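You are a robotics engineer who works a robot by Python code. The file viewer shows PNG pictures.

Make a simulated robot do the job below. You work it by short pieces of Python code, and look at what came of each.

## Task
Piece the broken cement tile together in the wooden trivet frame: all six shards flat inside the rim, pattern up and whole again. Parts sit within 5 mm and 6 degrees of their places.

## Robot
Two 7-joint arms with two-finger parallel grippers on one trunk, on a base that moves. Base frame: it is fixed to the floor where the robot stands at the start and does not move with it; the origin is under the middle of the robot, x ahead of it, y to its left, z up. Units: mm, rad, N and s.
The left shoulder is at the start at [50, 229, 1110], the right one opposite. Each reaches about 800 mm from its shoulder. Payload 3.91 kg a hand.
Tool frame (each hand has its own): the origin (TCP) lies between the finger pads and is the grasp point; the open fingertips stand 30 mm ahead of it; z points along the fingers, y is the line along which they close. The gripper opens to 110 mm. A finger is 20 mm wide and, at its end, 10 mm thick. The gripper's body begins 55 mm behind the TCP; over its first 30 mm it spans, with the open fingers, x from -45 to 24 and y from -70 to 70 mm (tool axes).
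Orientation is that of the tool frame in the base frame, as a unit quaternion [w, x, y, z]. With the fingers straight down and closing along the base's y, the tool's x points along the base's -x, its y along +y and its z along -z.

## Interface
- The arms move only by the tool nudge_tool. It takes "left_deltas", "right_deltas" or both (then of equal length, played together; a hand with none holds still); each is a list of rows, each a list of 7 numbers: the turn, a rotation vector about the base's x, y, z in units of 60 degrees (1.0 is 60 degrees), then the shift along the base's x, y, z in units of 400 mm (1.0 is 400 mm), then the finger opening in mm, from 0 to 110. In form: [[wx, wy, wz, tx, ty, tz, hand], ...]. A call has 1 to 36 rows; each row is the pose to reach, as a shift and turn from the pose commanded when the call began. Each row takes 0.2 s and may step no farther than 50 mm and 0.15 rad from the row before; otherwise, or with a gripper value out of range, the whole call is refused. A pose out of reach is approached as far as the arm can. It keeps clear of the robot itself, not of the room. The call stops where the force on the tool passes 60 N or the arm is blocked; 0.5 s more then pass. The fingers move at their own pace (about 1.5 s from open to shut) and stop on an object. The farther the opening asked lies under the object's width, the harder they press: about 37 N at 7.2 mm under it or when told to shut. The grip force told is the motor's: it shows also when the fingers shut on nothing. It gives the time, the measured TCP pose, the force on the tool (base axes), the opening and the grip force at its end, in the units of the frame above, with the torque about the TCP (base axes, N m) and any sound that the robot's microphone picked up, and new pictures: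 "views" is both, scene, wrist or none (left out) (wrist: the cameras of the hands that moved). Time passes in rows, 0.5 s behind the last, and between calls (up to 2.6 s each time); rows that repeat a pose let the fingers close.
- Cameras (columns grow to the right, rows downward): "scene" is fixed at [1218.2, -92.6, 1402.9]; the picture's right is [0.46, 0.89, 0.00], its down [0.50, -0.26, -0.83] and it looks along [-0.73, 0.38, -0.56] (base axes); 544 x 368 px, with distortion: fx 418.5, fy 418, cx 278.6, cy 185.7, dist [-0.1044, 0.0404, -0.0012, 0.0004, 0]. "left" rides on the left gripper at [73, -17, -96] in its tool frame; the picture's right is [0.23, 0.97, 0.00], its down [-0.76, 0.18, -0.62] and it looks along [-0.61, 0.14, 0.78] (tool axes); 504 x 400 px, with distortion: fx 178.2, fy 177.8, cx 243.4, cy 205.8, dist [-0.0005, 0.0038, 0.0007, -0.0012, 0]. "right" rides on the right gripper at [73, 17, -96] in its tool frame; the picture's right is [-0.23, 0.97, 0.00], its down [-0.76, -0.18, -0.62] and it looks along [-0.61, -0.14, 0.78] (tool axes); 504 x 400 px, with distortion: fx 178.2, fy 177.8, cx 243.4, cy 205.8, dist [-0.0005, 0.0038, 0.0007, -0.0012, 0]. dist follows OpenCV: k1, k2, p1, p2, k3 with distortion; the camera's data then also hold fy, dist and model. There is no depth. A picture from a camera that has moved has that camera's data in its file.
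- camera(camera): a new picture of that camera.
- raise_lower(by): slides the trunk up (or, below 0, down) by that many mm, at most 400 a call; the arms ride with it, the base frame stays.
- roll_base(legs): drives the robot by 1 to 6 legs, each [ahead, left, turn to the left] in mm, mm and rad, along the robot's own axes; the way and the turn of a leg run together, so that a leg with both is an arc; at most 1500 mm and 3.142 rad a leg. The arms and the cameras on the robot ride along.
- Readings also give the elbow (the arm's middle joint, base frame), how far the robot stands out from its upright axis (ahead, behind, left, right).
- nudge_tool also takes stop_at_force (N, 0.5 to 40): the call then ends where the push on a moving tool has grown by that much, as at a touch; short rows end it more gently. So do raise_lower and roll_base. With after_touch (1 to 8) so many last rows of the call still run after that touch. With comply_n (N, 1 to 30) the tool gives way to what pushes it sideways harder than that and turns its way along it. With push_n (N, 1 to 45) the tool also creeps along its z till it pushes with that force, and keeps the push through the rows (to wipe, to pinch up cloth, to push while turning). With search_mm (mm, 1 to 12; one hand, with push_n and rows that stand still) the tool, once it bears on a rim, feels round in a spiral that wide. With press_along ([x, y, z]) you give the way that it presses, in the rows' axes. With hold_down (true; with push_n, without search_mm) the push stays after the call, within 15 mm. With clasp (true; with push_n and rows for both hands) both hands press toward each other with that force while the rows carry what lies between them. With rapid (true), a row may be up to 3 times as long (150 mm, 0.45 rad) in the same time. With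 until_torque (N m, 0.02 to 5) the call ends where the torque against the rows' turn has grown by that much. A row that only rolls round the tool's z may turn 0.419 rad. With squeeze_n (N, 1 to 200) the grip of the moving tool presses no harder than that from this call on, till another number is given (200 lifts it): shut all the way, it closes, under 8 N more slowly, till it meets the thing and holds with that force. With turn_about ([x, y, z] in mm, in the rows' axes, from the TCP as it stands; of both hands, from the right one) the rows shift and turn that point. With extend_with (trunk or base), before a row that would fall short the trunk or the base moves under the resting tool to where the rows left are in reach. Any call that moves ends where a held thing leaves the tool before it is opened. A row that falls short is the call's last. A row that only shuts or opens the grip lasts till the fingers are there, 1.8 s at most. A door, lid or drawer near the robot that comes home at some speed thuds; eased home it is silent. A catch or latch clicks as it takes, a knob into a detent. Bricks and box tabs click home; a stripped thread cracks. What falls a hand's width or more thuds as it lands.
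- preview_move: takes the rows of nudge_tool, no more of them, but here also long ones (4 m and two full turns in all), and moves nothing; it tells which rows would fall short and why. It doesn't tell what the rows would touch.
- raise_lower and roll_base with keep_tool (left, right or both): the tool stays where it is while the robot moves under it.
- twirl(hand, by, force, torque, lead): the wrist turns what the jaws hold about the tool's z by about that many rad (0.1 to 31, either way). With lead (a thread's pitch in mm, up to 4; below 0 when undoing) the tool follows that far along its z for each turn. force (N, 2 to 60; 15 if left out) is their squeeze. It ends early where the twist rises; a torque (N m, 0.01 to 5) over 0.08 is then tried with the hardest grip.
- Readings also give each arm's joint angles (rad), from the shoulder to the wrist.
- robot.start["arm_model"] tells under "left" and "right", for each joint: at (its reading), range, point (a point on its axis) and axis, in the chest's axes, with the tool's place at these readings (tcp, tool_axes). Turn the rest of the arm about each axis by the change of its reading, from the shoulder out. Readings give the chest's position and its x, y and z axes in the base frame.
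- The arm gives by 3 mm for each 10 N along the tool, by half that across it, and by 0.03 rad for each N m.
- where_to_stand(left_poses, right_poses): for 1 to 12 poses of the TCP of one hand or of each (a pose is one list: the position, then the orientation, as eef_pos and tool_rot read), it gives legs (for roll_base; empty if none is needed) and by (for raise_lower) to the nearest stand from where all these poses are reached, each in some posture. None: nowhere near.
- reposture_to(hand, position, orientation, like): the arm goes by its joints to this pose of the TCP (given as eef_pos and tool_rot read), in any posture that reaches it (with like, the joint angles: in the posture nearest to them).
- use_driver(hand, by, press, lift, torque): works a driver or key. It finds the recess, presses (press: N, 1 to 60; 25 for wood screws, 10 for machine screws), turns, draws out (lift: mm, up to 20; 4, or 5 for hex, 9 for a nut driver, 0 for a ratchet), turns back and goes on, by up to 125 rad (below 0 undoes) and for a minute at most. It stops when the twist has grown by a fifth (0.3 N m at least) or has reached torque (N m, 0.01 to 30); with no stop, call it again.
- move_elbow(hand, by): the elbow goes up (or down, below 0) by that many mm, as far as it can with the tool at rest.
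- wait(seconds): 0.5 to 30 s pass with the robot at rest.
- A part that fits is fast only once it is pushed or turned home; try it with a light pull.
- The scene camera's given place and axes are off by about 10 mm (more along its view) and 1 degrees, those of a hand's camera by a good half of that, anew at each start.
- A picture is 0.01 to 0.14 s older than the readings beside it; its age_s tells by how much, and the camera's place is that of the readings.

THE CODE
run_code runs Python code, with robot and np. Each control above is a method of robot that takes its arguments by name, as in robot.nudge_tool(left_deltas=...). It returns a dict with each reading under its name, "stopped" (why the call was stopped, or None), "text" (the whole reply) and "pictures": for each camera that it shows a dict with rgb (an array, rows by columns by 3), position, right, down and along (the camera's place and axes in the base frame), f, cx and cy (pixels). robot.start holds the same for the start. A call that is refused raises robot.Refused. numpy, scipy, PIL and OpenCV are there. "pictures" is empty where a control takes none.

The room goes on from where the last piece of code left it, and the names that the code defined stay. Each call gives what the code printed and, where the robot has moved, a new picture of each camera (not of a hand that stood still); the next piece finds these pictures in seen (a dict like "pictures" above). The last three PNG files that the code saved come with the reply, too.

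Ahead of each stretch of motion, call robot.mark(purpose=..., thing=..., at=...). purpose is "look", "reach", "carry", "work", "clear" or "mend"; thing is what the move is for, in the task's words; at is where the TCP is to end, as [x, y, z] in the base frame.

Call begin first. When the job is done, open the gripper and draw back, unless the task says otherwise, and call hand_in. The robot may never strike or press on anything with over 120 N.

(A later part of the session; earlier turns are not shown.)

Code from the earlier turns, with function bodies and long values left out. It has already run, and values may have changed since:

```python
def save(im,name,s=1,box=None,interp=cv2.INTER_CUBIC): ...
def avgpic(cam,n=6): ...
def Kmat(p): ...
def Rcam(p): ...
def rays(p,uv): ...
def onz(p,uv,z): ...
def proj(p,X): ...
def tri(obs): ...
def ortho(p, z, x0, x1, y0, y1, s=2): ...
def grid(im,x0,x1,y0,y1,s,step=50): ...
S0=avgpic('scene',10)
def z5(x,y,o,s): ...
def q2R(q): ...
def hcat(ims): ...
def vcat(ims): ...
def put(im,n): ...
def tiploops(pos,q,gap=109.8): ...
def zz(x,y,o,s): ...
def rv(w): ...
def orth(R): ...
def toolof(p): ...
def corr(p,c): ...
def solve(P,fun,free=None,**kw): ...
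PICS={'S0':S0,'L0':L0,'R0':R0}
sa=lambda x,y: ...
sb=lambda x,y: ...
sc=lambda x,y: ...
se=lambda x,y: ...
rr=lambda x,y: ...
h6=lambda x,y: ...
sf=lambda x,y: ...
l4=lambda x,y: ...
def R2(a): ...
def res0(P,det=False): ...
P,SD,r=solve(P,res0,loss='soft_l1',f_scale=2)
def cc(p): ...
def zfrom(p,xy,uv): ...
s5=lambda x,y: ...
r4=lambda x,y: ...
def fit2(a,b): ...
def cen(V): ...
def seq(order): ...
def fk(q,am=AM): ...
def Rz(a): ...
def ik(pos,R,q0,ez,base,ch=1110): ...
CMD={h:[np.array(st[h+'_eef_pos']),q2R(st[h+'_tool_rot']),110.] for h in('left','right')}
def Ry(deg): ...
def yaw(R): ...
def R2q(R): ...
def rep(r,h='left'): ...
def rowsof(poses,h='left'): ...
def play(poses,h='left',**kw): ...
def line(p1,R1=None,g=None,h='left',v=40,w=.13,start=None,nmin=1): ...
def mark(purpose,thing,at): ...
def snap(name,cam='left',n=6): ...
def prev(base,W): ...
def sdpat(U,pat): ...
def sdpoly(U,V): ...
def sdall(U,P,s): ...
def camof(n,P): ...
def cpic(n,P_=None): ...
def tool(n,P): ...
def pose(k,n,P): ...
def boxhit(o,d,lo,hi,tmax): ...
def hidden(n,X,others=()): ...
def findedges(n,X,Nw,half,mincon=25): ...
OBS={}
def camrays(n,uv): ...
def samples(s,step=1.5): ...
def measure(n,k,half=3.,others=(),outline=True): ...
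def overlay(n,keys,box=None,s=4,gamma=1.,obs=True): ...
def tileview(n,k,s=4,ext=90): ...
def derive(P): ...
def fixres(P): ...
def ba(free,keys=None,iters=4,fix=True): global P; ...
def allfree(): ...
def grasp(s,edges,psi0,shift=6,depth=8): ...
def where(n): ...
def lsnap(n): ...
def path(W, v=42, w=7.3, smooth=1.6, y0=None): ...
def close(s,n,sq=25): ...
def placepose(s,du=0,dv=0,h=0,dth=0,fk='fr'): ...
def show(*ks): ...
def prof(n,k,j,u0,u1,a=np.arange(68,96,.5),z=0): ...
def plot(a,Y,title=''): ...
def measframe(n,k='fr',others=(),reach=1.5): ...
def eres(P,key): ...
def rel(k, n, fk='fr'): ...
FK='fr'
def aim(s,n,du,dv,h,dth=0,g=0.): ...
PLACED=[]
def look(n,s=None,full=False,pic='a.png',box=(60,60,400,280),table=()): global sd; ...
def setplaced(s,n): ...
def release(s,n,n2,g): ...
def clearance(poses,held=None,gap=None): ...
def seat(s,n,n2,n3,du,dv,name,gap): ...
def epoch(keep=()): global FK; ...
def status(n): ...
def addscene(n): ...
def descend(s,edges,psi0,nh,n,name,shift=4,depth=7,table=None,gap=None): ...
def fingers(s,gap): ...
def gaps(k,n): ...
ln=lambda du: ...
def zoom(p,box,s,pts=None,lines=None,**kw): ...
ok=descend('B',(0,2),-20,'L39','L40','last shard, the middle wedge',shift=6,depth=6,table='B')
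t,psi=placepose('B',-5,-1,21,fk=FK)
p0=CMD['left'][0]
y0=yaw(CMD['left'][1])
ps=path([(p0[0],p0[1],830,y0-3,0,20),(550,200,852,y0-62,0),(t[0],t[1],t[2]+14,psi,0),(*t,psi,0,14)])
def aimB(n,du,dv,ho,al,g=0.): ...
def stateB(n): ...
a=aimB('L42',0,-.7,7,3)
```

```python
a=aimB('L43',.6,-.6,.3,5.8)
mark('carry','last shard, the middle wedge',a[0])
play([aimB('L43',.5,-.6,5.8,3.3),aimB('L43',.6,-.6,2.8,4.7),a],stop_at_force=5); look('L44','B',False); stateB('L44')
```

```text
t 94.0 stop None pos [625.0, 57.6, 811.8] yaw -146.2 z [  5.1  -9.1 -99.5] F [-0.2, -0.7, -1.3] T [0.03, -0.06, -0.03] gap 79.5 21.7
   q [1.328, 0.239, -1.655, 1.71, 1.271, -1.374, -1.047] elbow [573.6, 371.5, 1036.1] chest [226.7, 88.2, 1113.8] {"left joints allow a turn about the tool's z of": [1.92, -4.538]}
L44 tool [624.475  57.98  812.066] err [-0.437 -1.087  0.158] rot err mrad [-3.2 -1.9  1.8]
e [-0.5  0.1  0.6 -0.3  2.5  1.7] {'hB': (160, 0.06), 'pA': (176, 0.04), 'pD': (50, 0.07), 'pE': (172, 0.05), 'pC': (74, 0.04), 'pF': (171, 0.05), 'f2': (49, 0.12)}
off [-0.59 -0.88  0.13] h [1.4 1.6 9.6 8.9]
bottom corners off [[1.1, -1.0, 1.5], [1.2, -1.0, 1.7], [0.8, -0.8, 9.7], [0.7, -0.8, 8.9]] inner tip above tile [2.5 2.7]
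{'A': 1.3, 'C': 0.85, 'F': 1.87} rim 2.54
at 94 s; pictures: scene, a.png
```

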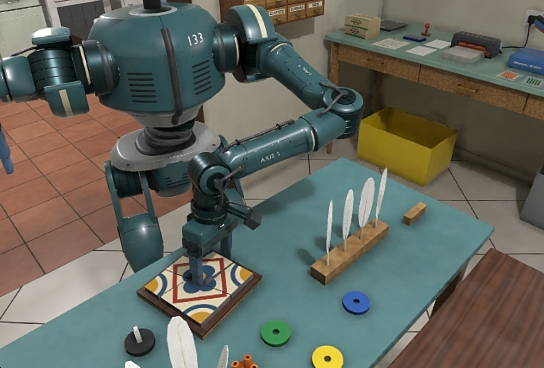

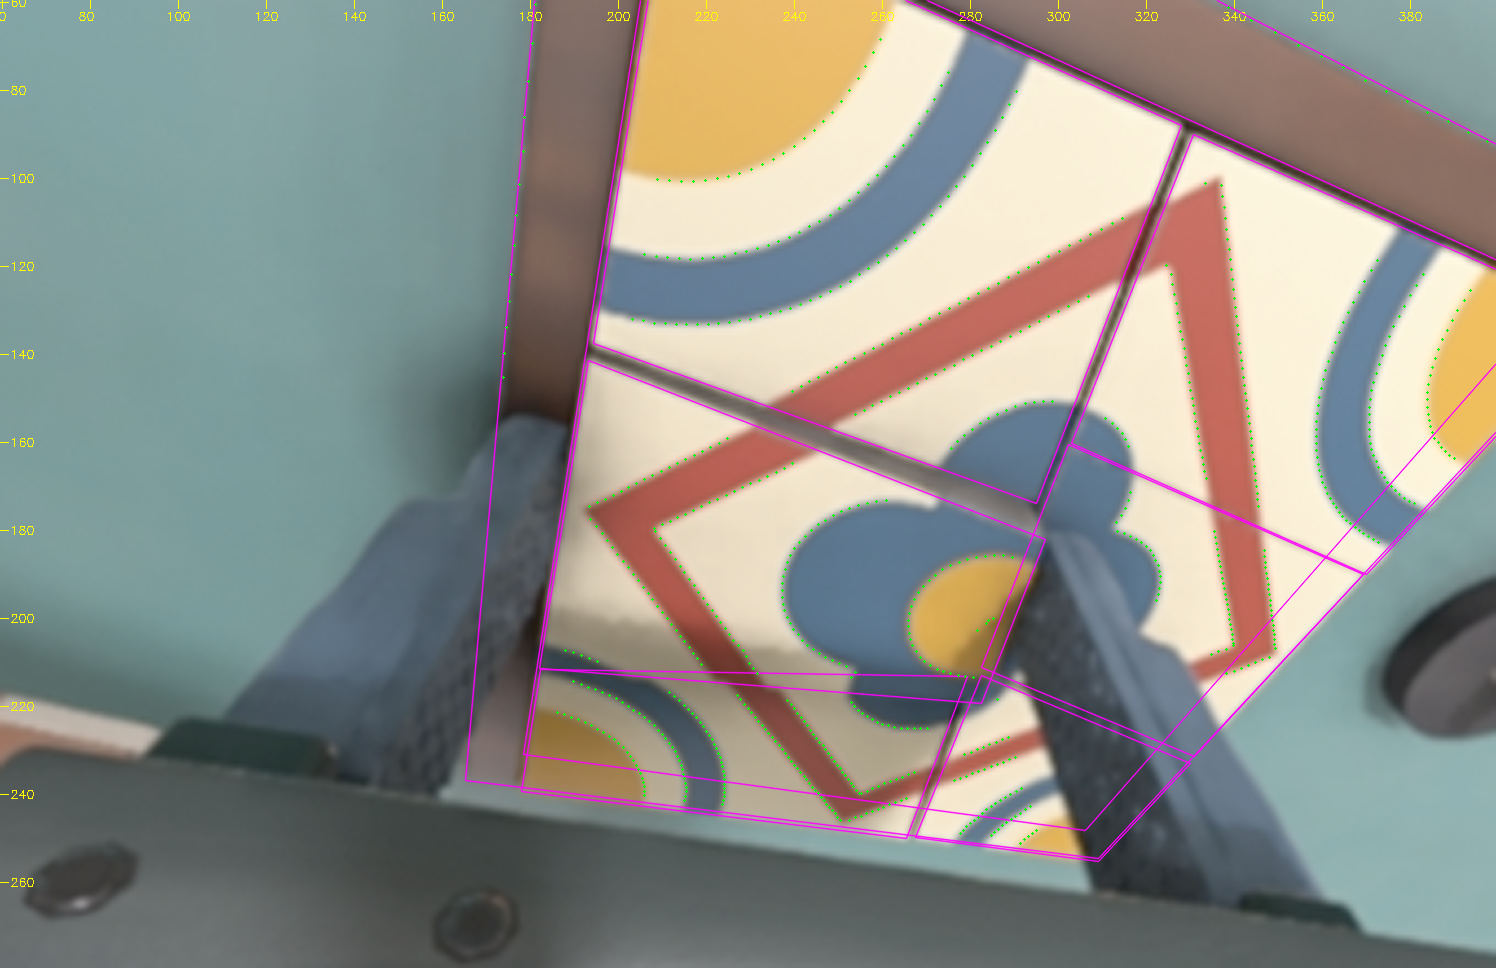

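```python
a=aimB('L44',.1,-.7,0,5.6)
mark('carry','last shard, the middle wedge',a[0])
play([a],stop_at_force=5); look('L45','B',False); stateB('L45')
r,hs,U=rel('hB','L45',FK); assert hs[:2].max()<1.6
mark('clear','last shard, the middle wedge',a[0])
p,R,_=CMD['left']; r=play([(p,R,90.)]); print([l for l in r['text'].split('\n') if 'sound' in l or 'hear' in l])
epoch(); PLACED.append('B'); ph=P[FK][2]-np.pi/2; P['pB']=np.r_[P[FK][:2]+R2(ph)@[.1,-.7],ph]
look('L46',None,True); look('L46',None,True); status('L46')
```

```text
t 94.6 stop None pos [625.2, 59.3, 811.6] yaw -146.2 z [  5.4  -9.  -99.4] F [1.3, -0.1, 1.1] T [0.02, 0.03, 0.02] gap 79.5 21.1
   q [1.325, 0.241, -1.658, 1.714, 1.265, -1.37, -1.045] elbow [573.5, 372.7, 1038.8] chest [226.6, 88.3, 1113.9] {"left joints allow a turn about the tool's z of": [1.92, -4.538]}
L45 tool [624.258  58.569 811.786] err [-0.259 -1.434  1.421] rot err mrad [-7.1 -1.6  6.1]
e [-0.2  0.3 -0.5 -0.2  0.1 -0.1] {'hB': (160, 0.05), 'pA': (183, 0.05), 'pD': (53, 0.04), 'pE': (171, 0.04), 'pC': (72, 0.04), 'pF': (171, 0.04), 'f2': (49, 0.1)}
off [-1.27 -0.25  0.15] h [-0.2 -0.2  8.2  7.6]
bottom corners off [[0.5, -0.3, -0.1], [0.6, -0.3, -0.1], [0.1, -0.1, 8.3], [0.1, -0.2, 7.7]] inner tip above tile [1.2 1.3]
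{'A': 2.07, 'C': 1.35, 'F': 1.23} rim 1.93
t 95.2 stop None pos [623.7, 59.4, 812.1] yaw -146.2 z [  5.3  -9.1 -99.5] F [-0.9, 0.1, 2.2] T [0.07, 0.07, -0.04] gap 89.9 0.0
   q [1.325, 0.241, -1.658, 1.712, 1.265, -1.37, -1.045] elbow [573.8, 372.1, 1036.3] chest [226.5, 88.4, 1113.8] {'left_mean force': [0.3, 0.19, 1.36], 'right_mean force': [-0.16, 0.3, 0.17], "left joints allow a turn about the tool's z of": [1.92, -4.538]}
[]
L46 tool [622.799  59.53  812.07 ] err [-1.717 -0.472  1.704] rot err mrad [-3.9 -2.   4.7]
e [ 0.   0.  -0.9  0.3  0.5  0. ] {'pA': (186, 0.04), 'pD': (72, 0.05), 'pE': (172, 0.06), 'pC': (65, 0.04), 'pF': (171, 0.04), 'pB': (156, 0.05), 'f3': (49, 0.11)}
e [ 0.   0.  -0.9  0.3  0.5  0. ] {'pA': (186, 0.04), 'pD': (72, 0.04), 'pE': (172, 0.05), 'pC': (65, 0.04), 'pF': (171, 0.04), 'pB': (158, 0.06), 'f3': (49, 0.11)}
frame [639.888  24.562] 28.65 {'A': [-0.15, -1.8, 0.22], 'D': [1.34, -0.88, -0.98], 'E': [1.36, -0.17, 0.02], 'C': [1.02, 0.43, -0.23], 'F': [0.01, 0.02, -0.0], 'B': [-0.4, -0.95, -0.15]}
at 95 s; pictures: scene, left, a.png
```

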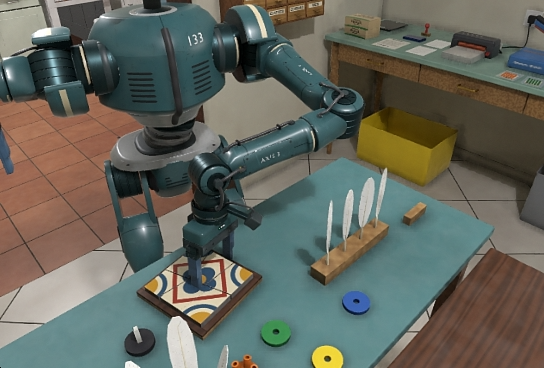

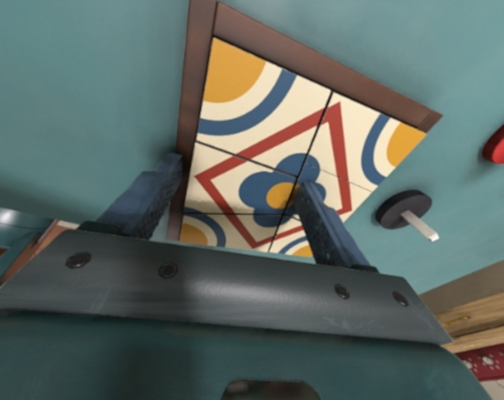

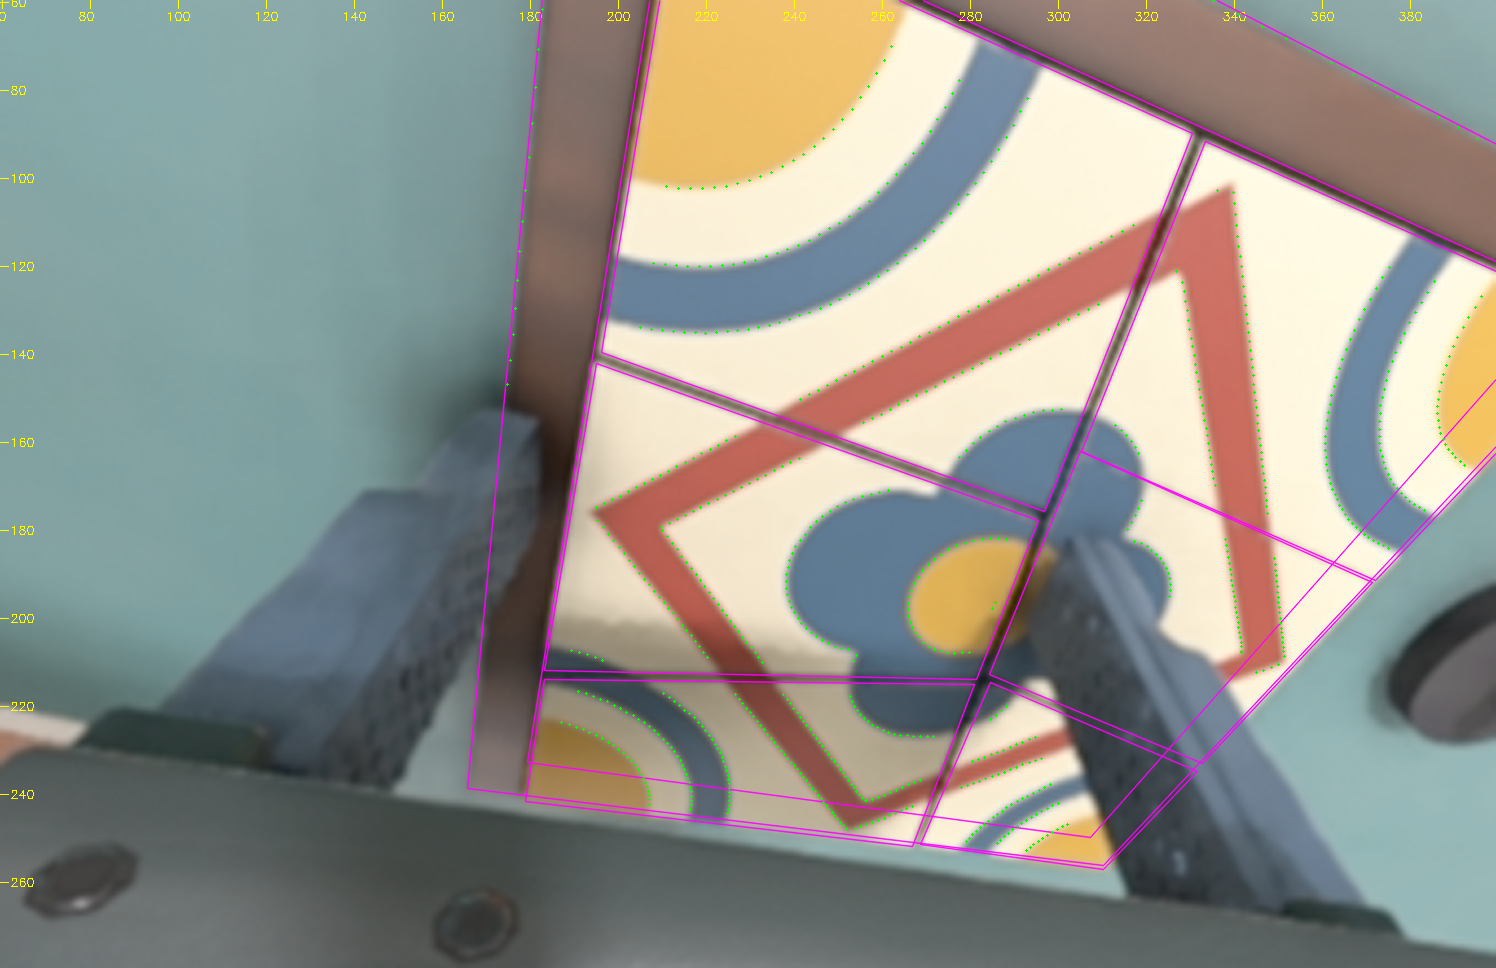

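```python
p,R,_=CMD['left']; tg=np.array([610,95,950.])
ps=[(p+[0,0,8],R,90.),(p+[0,0,28],R,90.)]; ps+=line(tg,Ry(-146),110.,start=ps[-1])
print(clearance(ps)); assert clearance(ps).min()>25
mark('clear','finished tile in the trivet frame',tg)
play(ps,squeeze_n=200); epoch(); look('L47',None,False); snap('S10','scene',10); addscene('S10'); sd=ba(allfree(),iters=2)
look('L47',None,True,box=(120,30,400,260)); status('L47')
for s in PLACED:
    k='w'+s; z0=P['zf']-P['rim']+P['th']; P[k]=np.r_[P['p'+s],z0,0,0]; ks=[]
    for n in('L47','S10'):
        if (n,'p'+s) in OBS: OBS[n,k]=OBS[n,'p'+s]; ks.append((n,k))
    ba([k],ks,fix=False); print(s,len(ks),'corner heights',rel(k,'L47',FK)[1].round(1),gaps('p'+s,'L47')['rim'])
    for a in ks: OBS.pop(a)
put(vcat([zoom(S0,(100,150,520,368),3.5,step=50),zoom(PICS['S10'],(100,150,520,368),3.5,step=50)]),'b.png')
```

```text
[ 86.  87.  84.  87. 100. 115.]
t 96.9 stop None pos [610.4, 94.6, 950.4] yaw -145.7 z [   0.6    0.2 -100. ] F [0.4, -0.4, 0.0] T [-0.02, 0.0, 0.0] gap 109.7 0.1
   q [1.567, 0.309, -1.478, 1.838, 1.587, -1.66, -1.011] elbow [579.7, 391.3, 1112.7] chest [226.8, 88.4, 1113.5] {"left joints allow a turn about the tool's z of": [1.92, -4.014]}
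L47 tool [610.784  94.909 949.496] err [ 0.784 -0.091 -0.504] rot err mrad [ 0.5 -3.4  4.2]
e [-0.2 -0.2  1.2 -1.8  0.3 -1.4] {'pA': (186, 0.05), 'pD': (111, 0.06), 'pE': (173, 0.06), 'pC': (143, 0.05), 'pF': (171, 0.04), 'pB': (157, 0.06), 'f4': (46, 0.16)}
[169, 127, 162, 133, 170, 145] 4
e [ 0.1 -0.6  0.8 -2.1 -0.2  0.3] {'pA': (186, 0.05), 'pD': (111, 0.05), 'pE': (173, 0.04), 'pC': (143, 0.05), 'pF': (171, 0.04), 'pB': (157, 0.05), 'f4': (45, 0.14)}
frame [638.388  28.025] 28.81 {'A': [4.33, -1.62, 0.17], 'D': [5.62, -0.9, -0.53], 'E': [5.74, -0.18, -0.07], 'C': [5.36, 0.46, -0.15], 'F': [4.62, 0.15, 0.09], 'B': [4.16, -0.82, -0.22]}
A 2 corner heights [ 0.3 -0.1 -0.2  0.2] [52.9, 96.6, 5.8, -0.3]
D 2 corner heights [-0.2 -0.5 -0.1  0.1] [-4.3, 95.7, 91.1, 0.3]
E 2 corner heights [-0.1 -0.1  0.  -0. ] [-4.3, 1.6, 74.8, 98.5]
C 2 corner heights [-0.  -0.3 -0.1  0.1] [-3.9, 44.7, 82.0, 43.7]
F 2 corner heights [ 0.2 -0.3 -0.3  0.2] [68.8, 1.3, 6.1, 95.0]
B 2 corner heights [ 0.3  0.2 -0.2 -0.1] [62.8, 52.0, 5.5, 38.6]
at 97 s; pictures: scene, left, a.png, b.png
```

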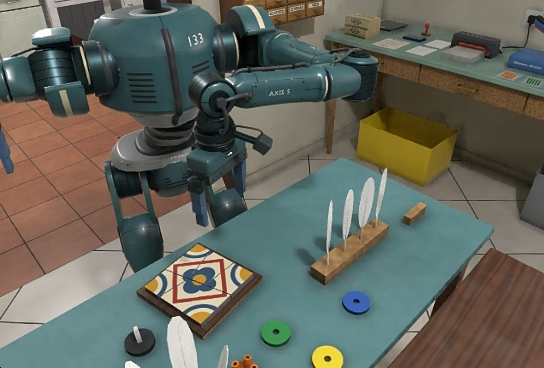

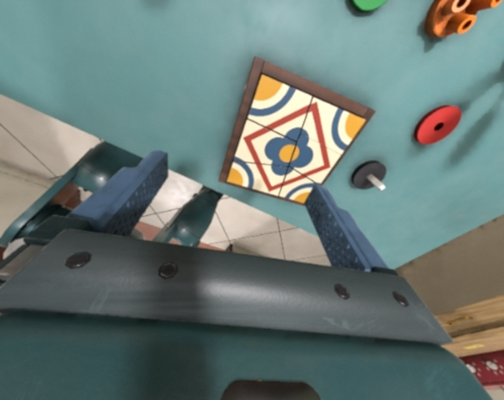

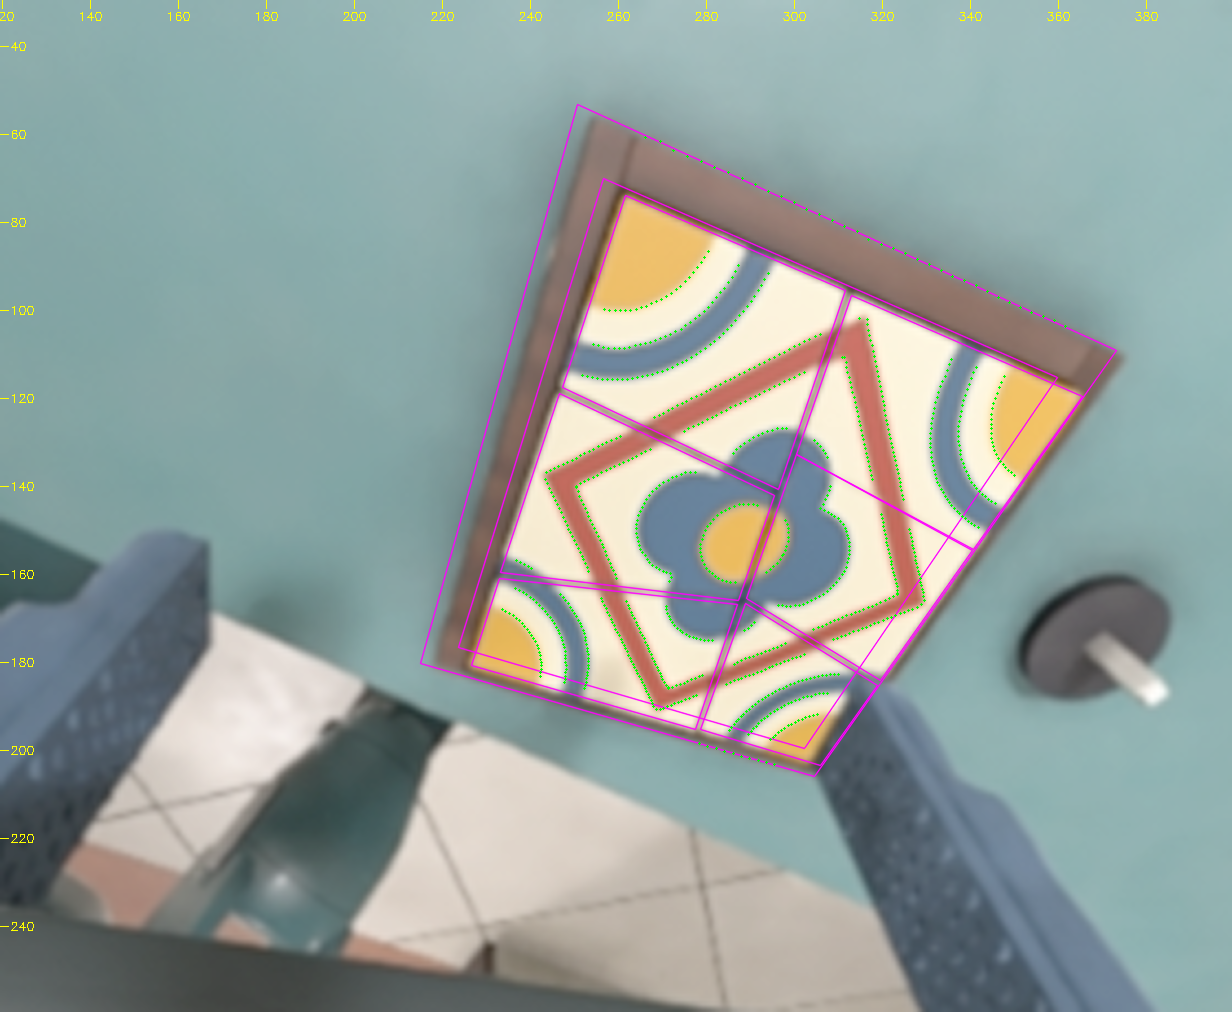

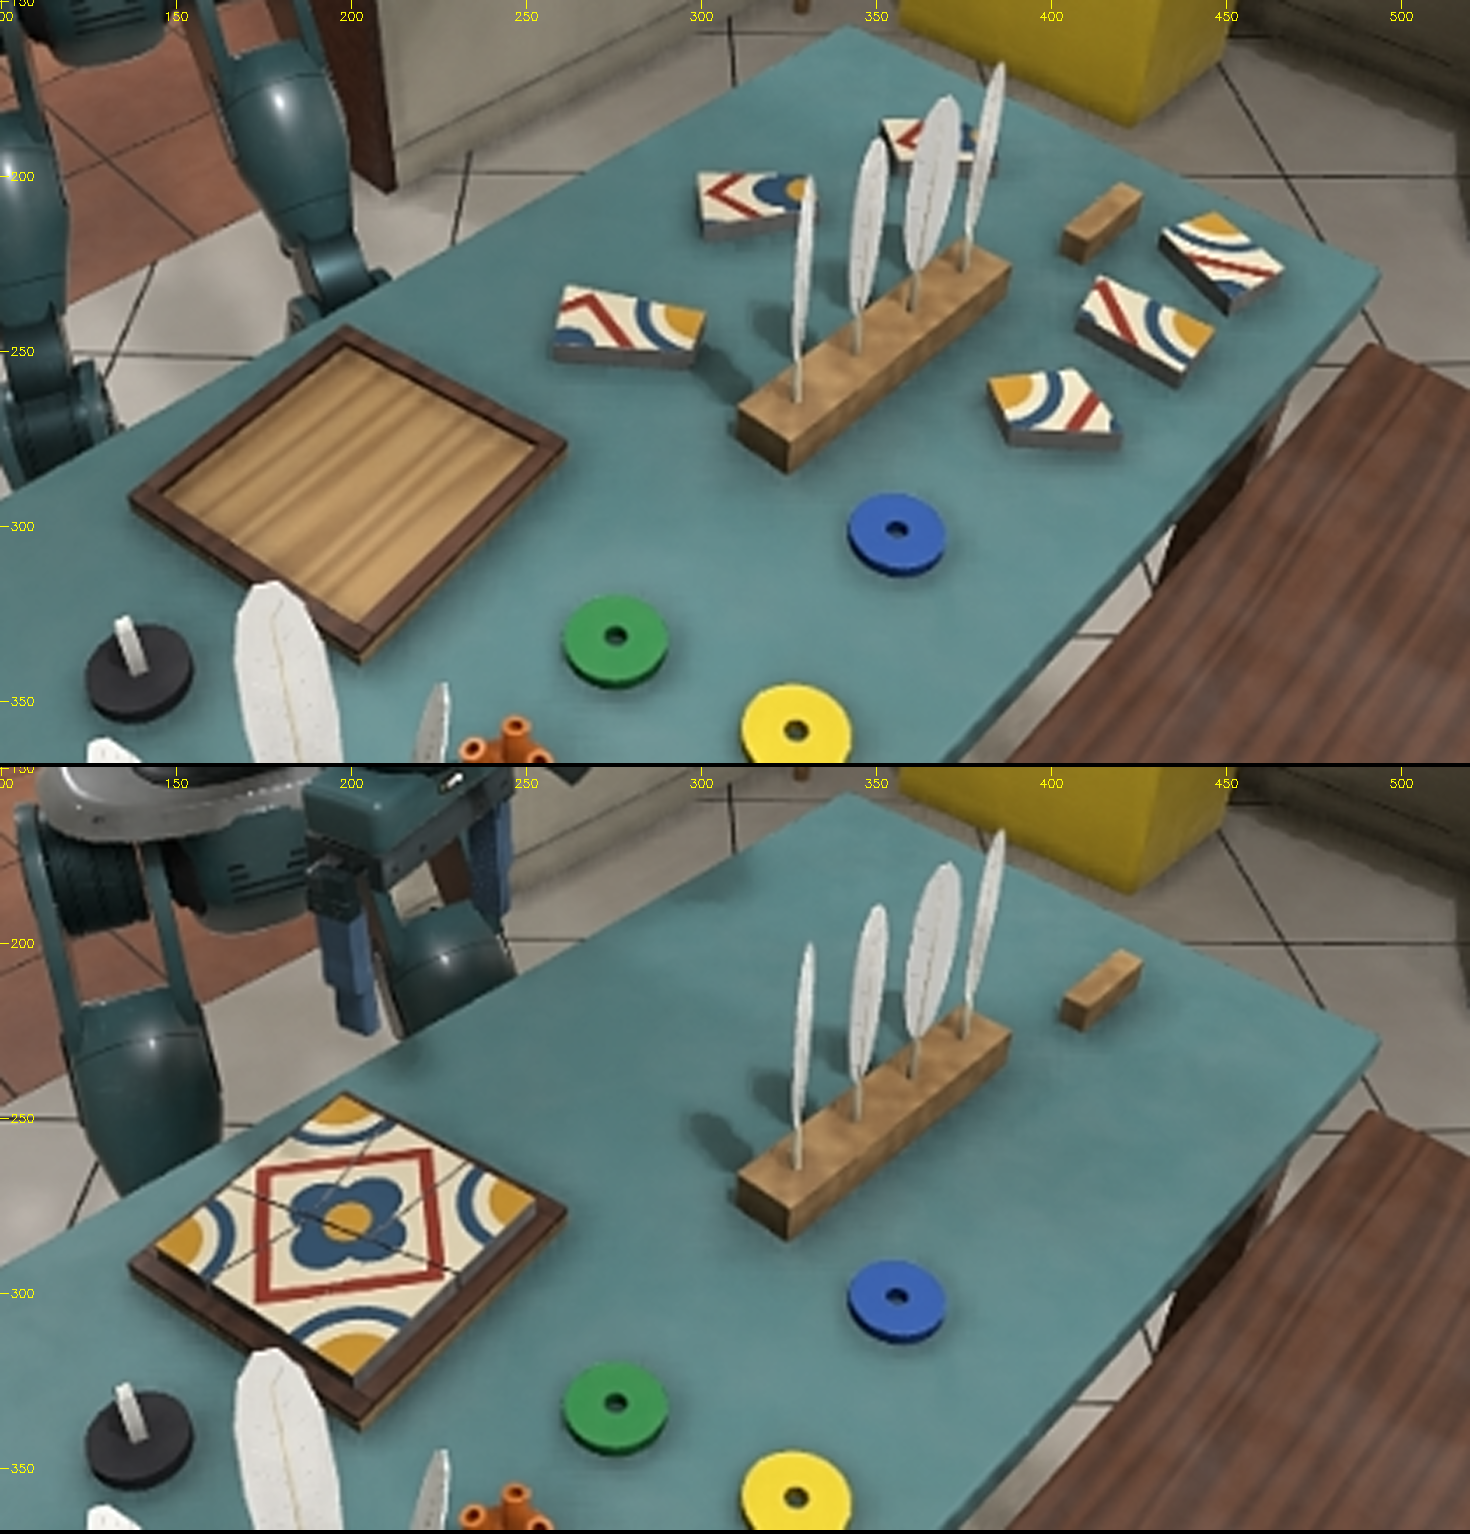

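```python
P[FK]=P['f3'].copy(); status('L47')
put(hcat([overlay('L47',[FK],None,5,obs=False),overlay('S10',[FK],None,5,obs=False)]),'a.png')
```

```text
frame [639.891  24.539] 28.64 {'A': [0.7, -1.33, 0.33], 'D': [1.98, -0.41, -0.37], 'E': [1.82, 0.29, 0.1], 'C': [1.58, 0.94, 0.01], 'F': [0.7, 0.4, 0.25], 'B': [0.39, -0.56, -0.05]}
at 97 s; pictures: a.png
```

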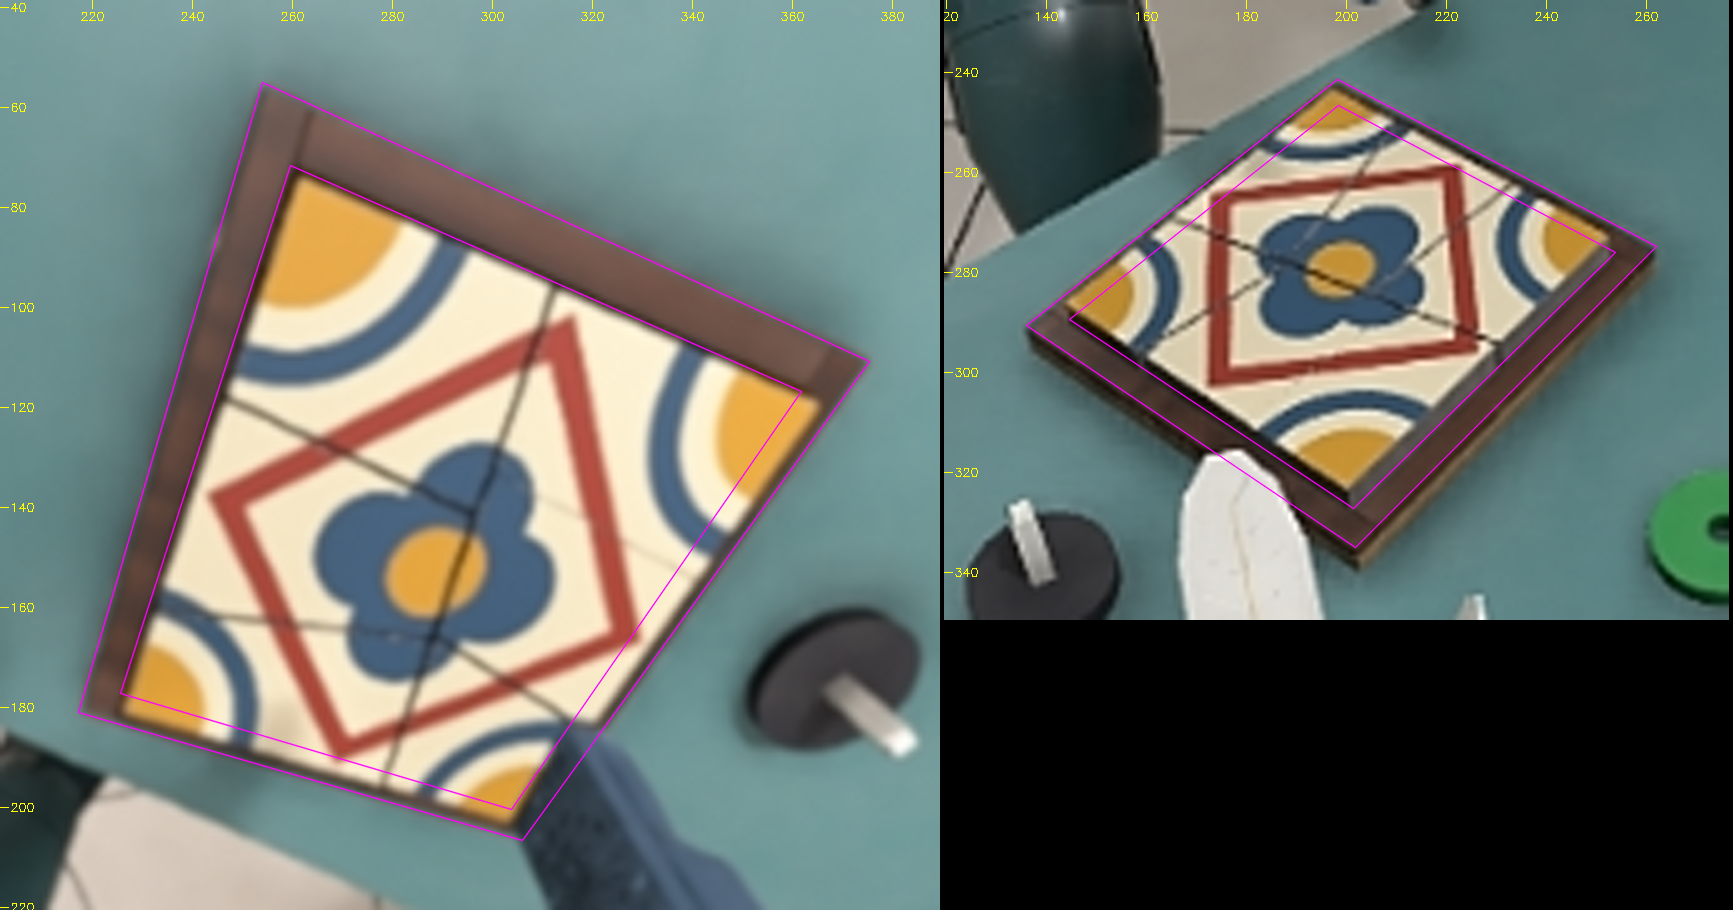

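Request:
hand_in()

```text
Handed in.
```

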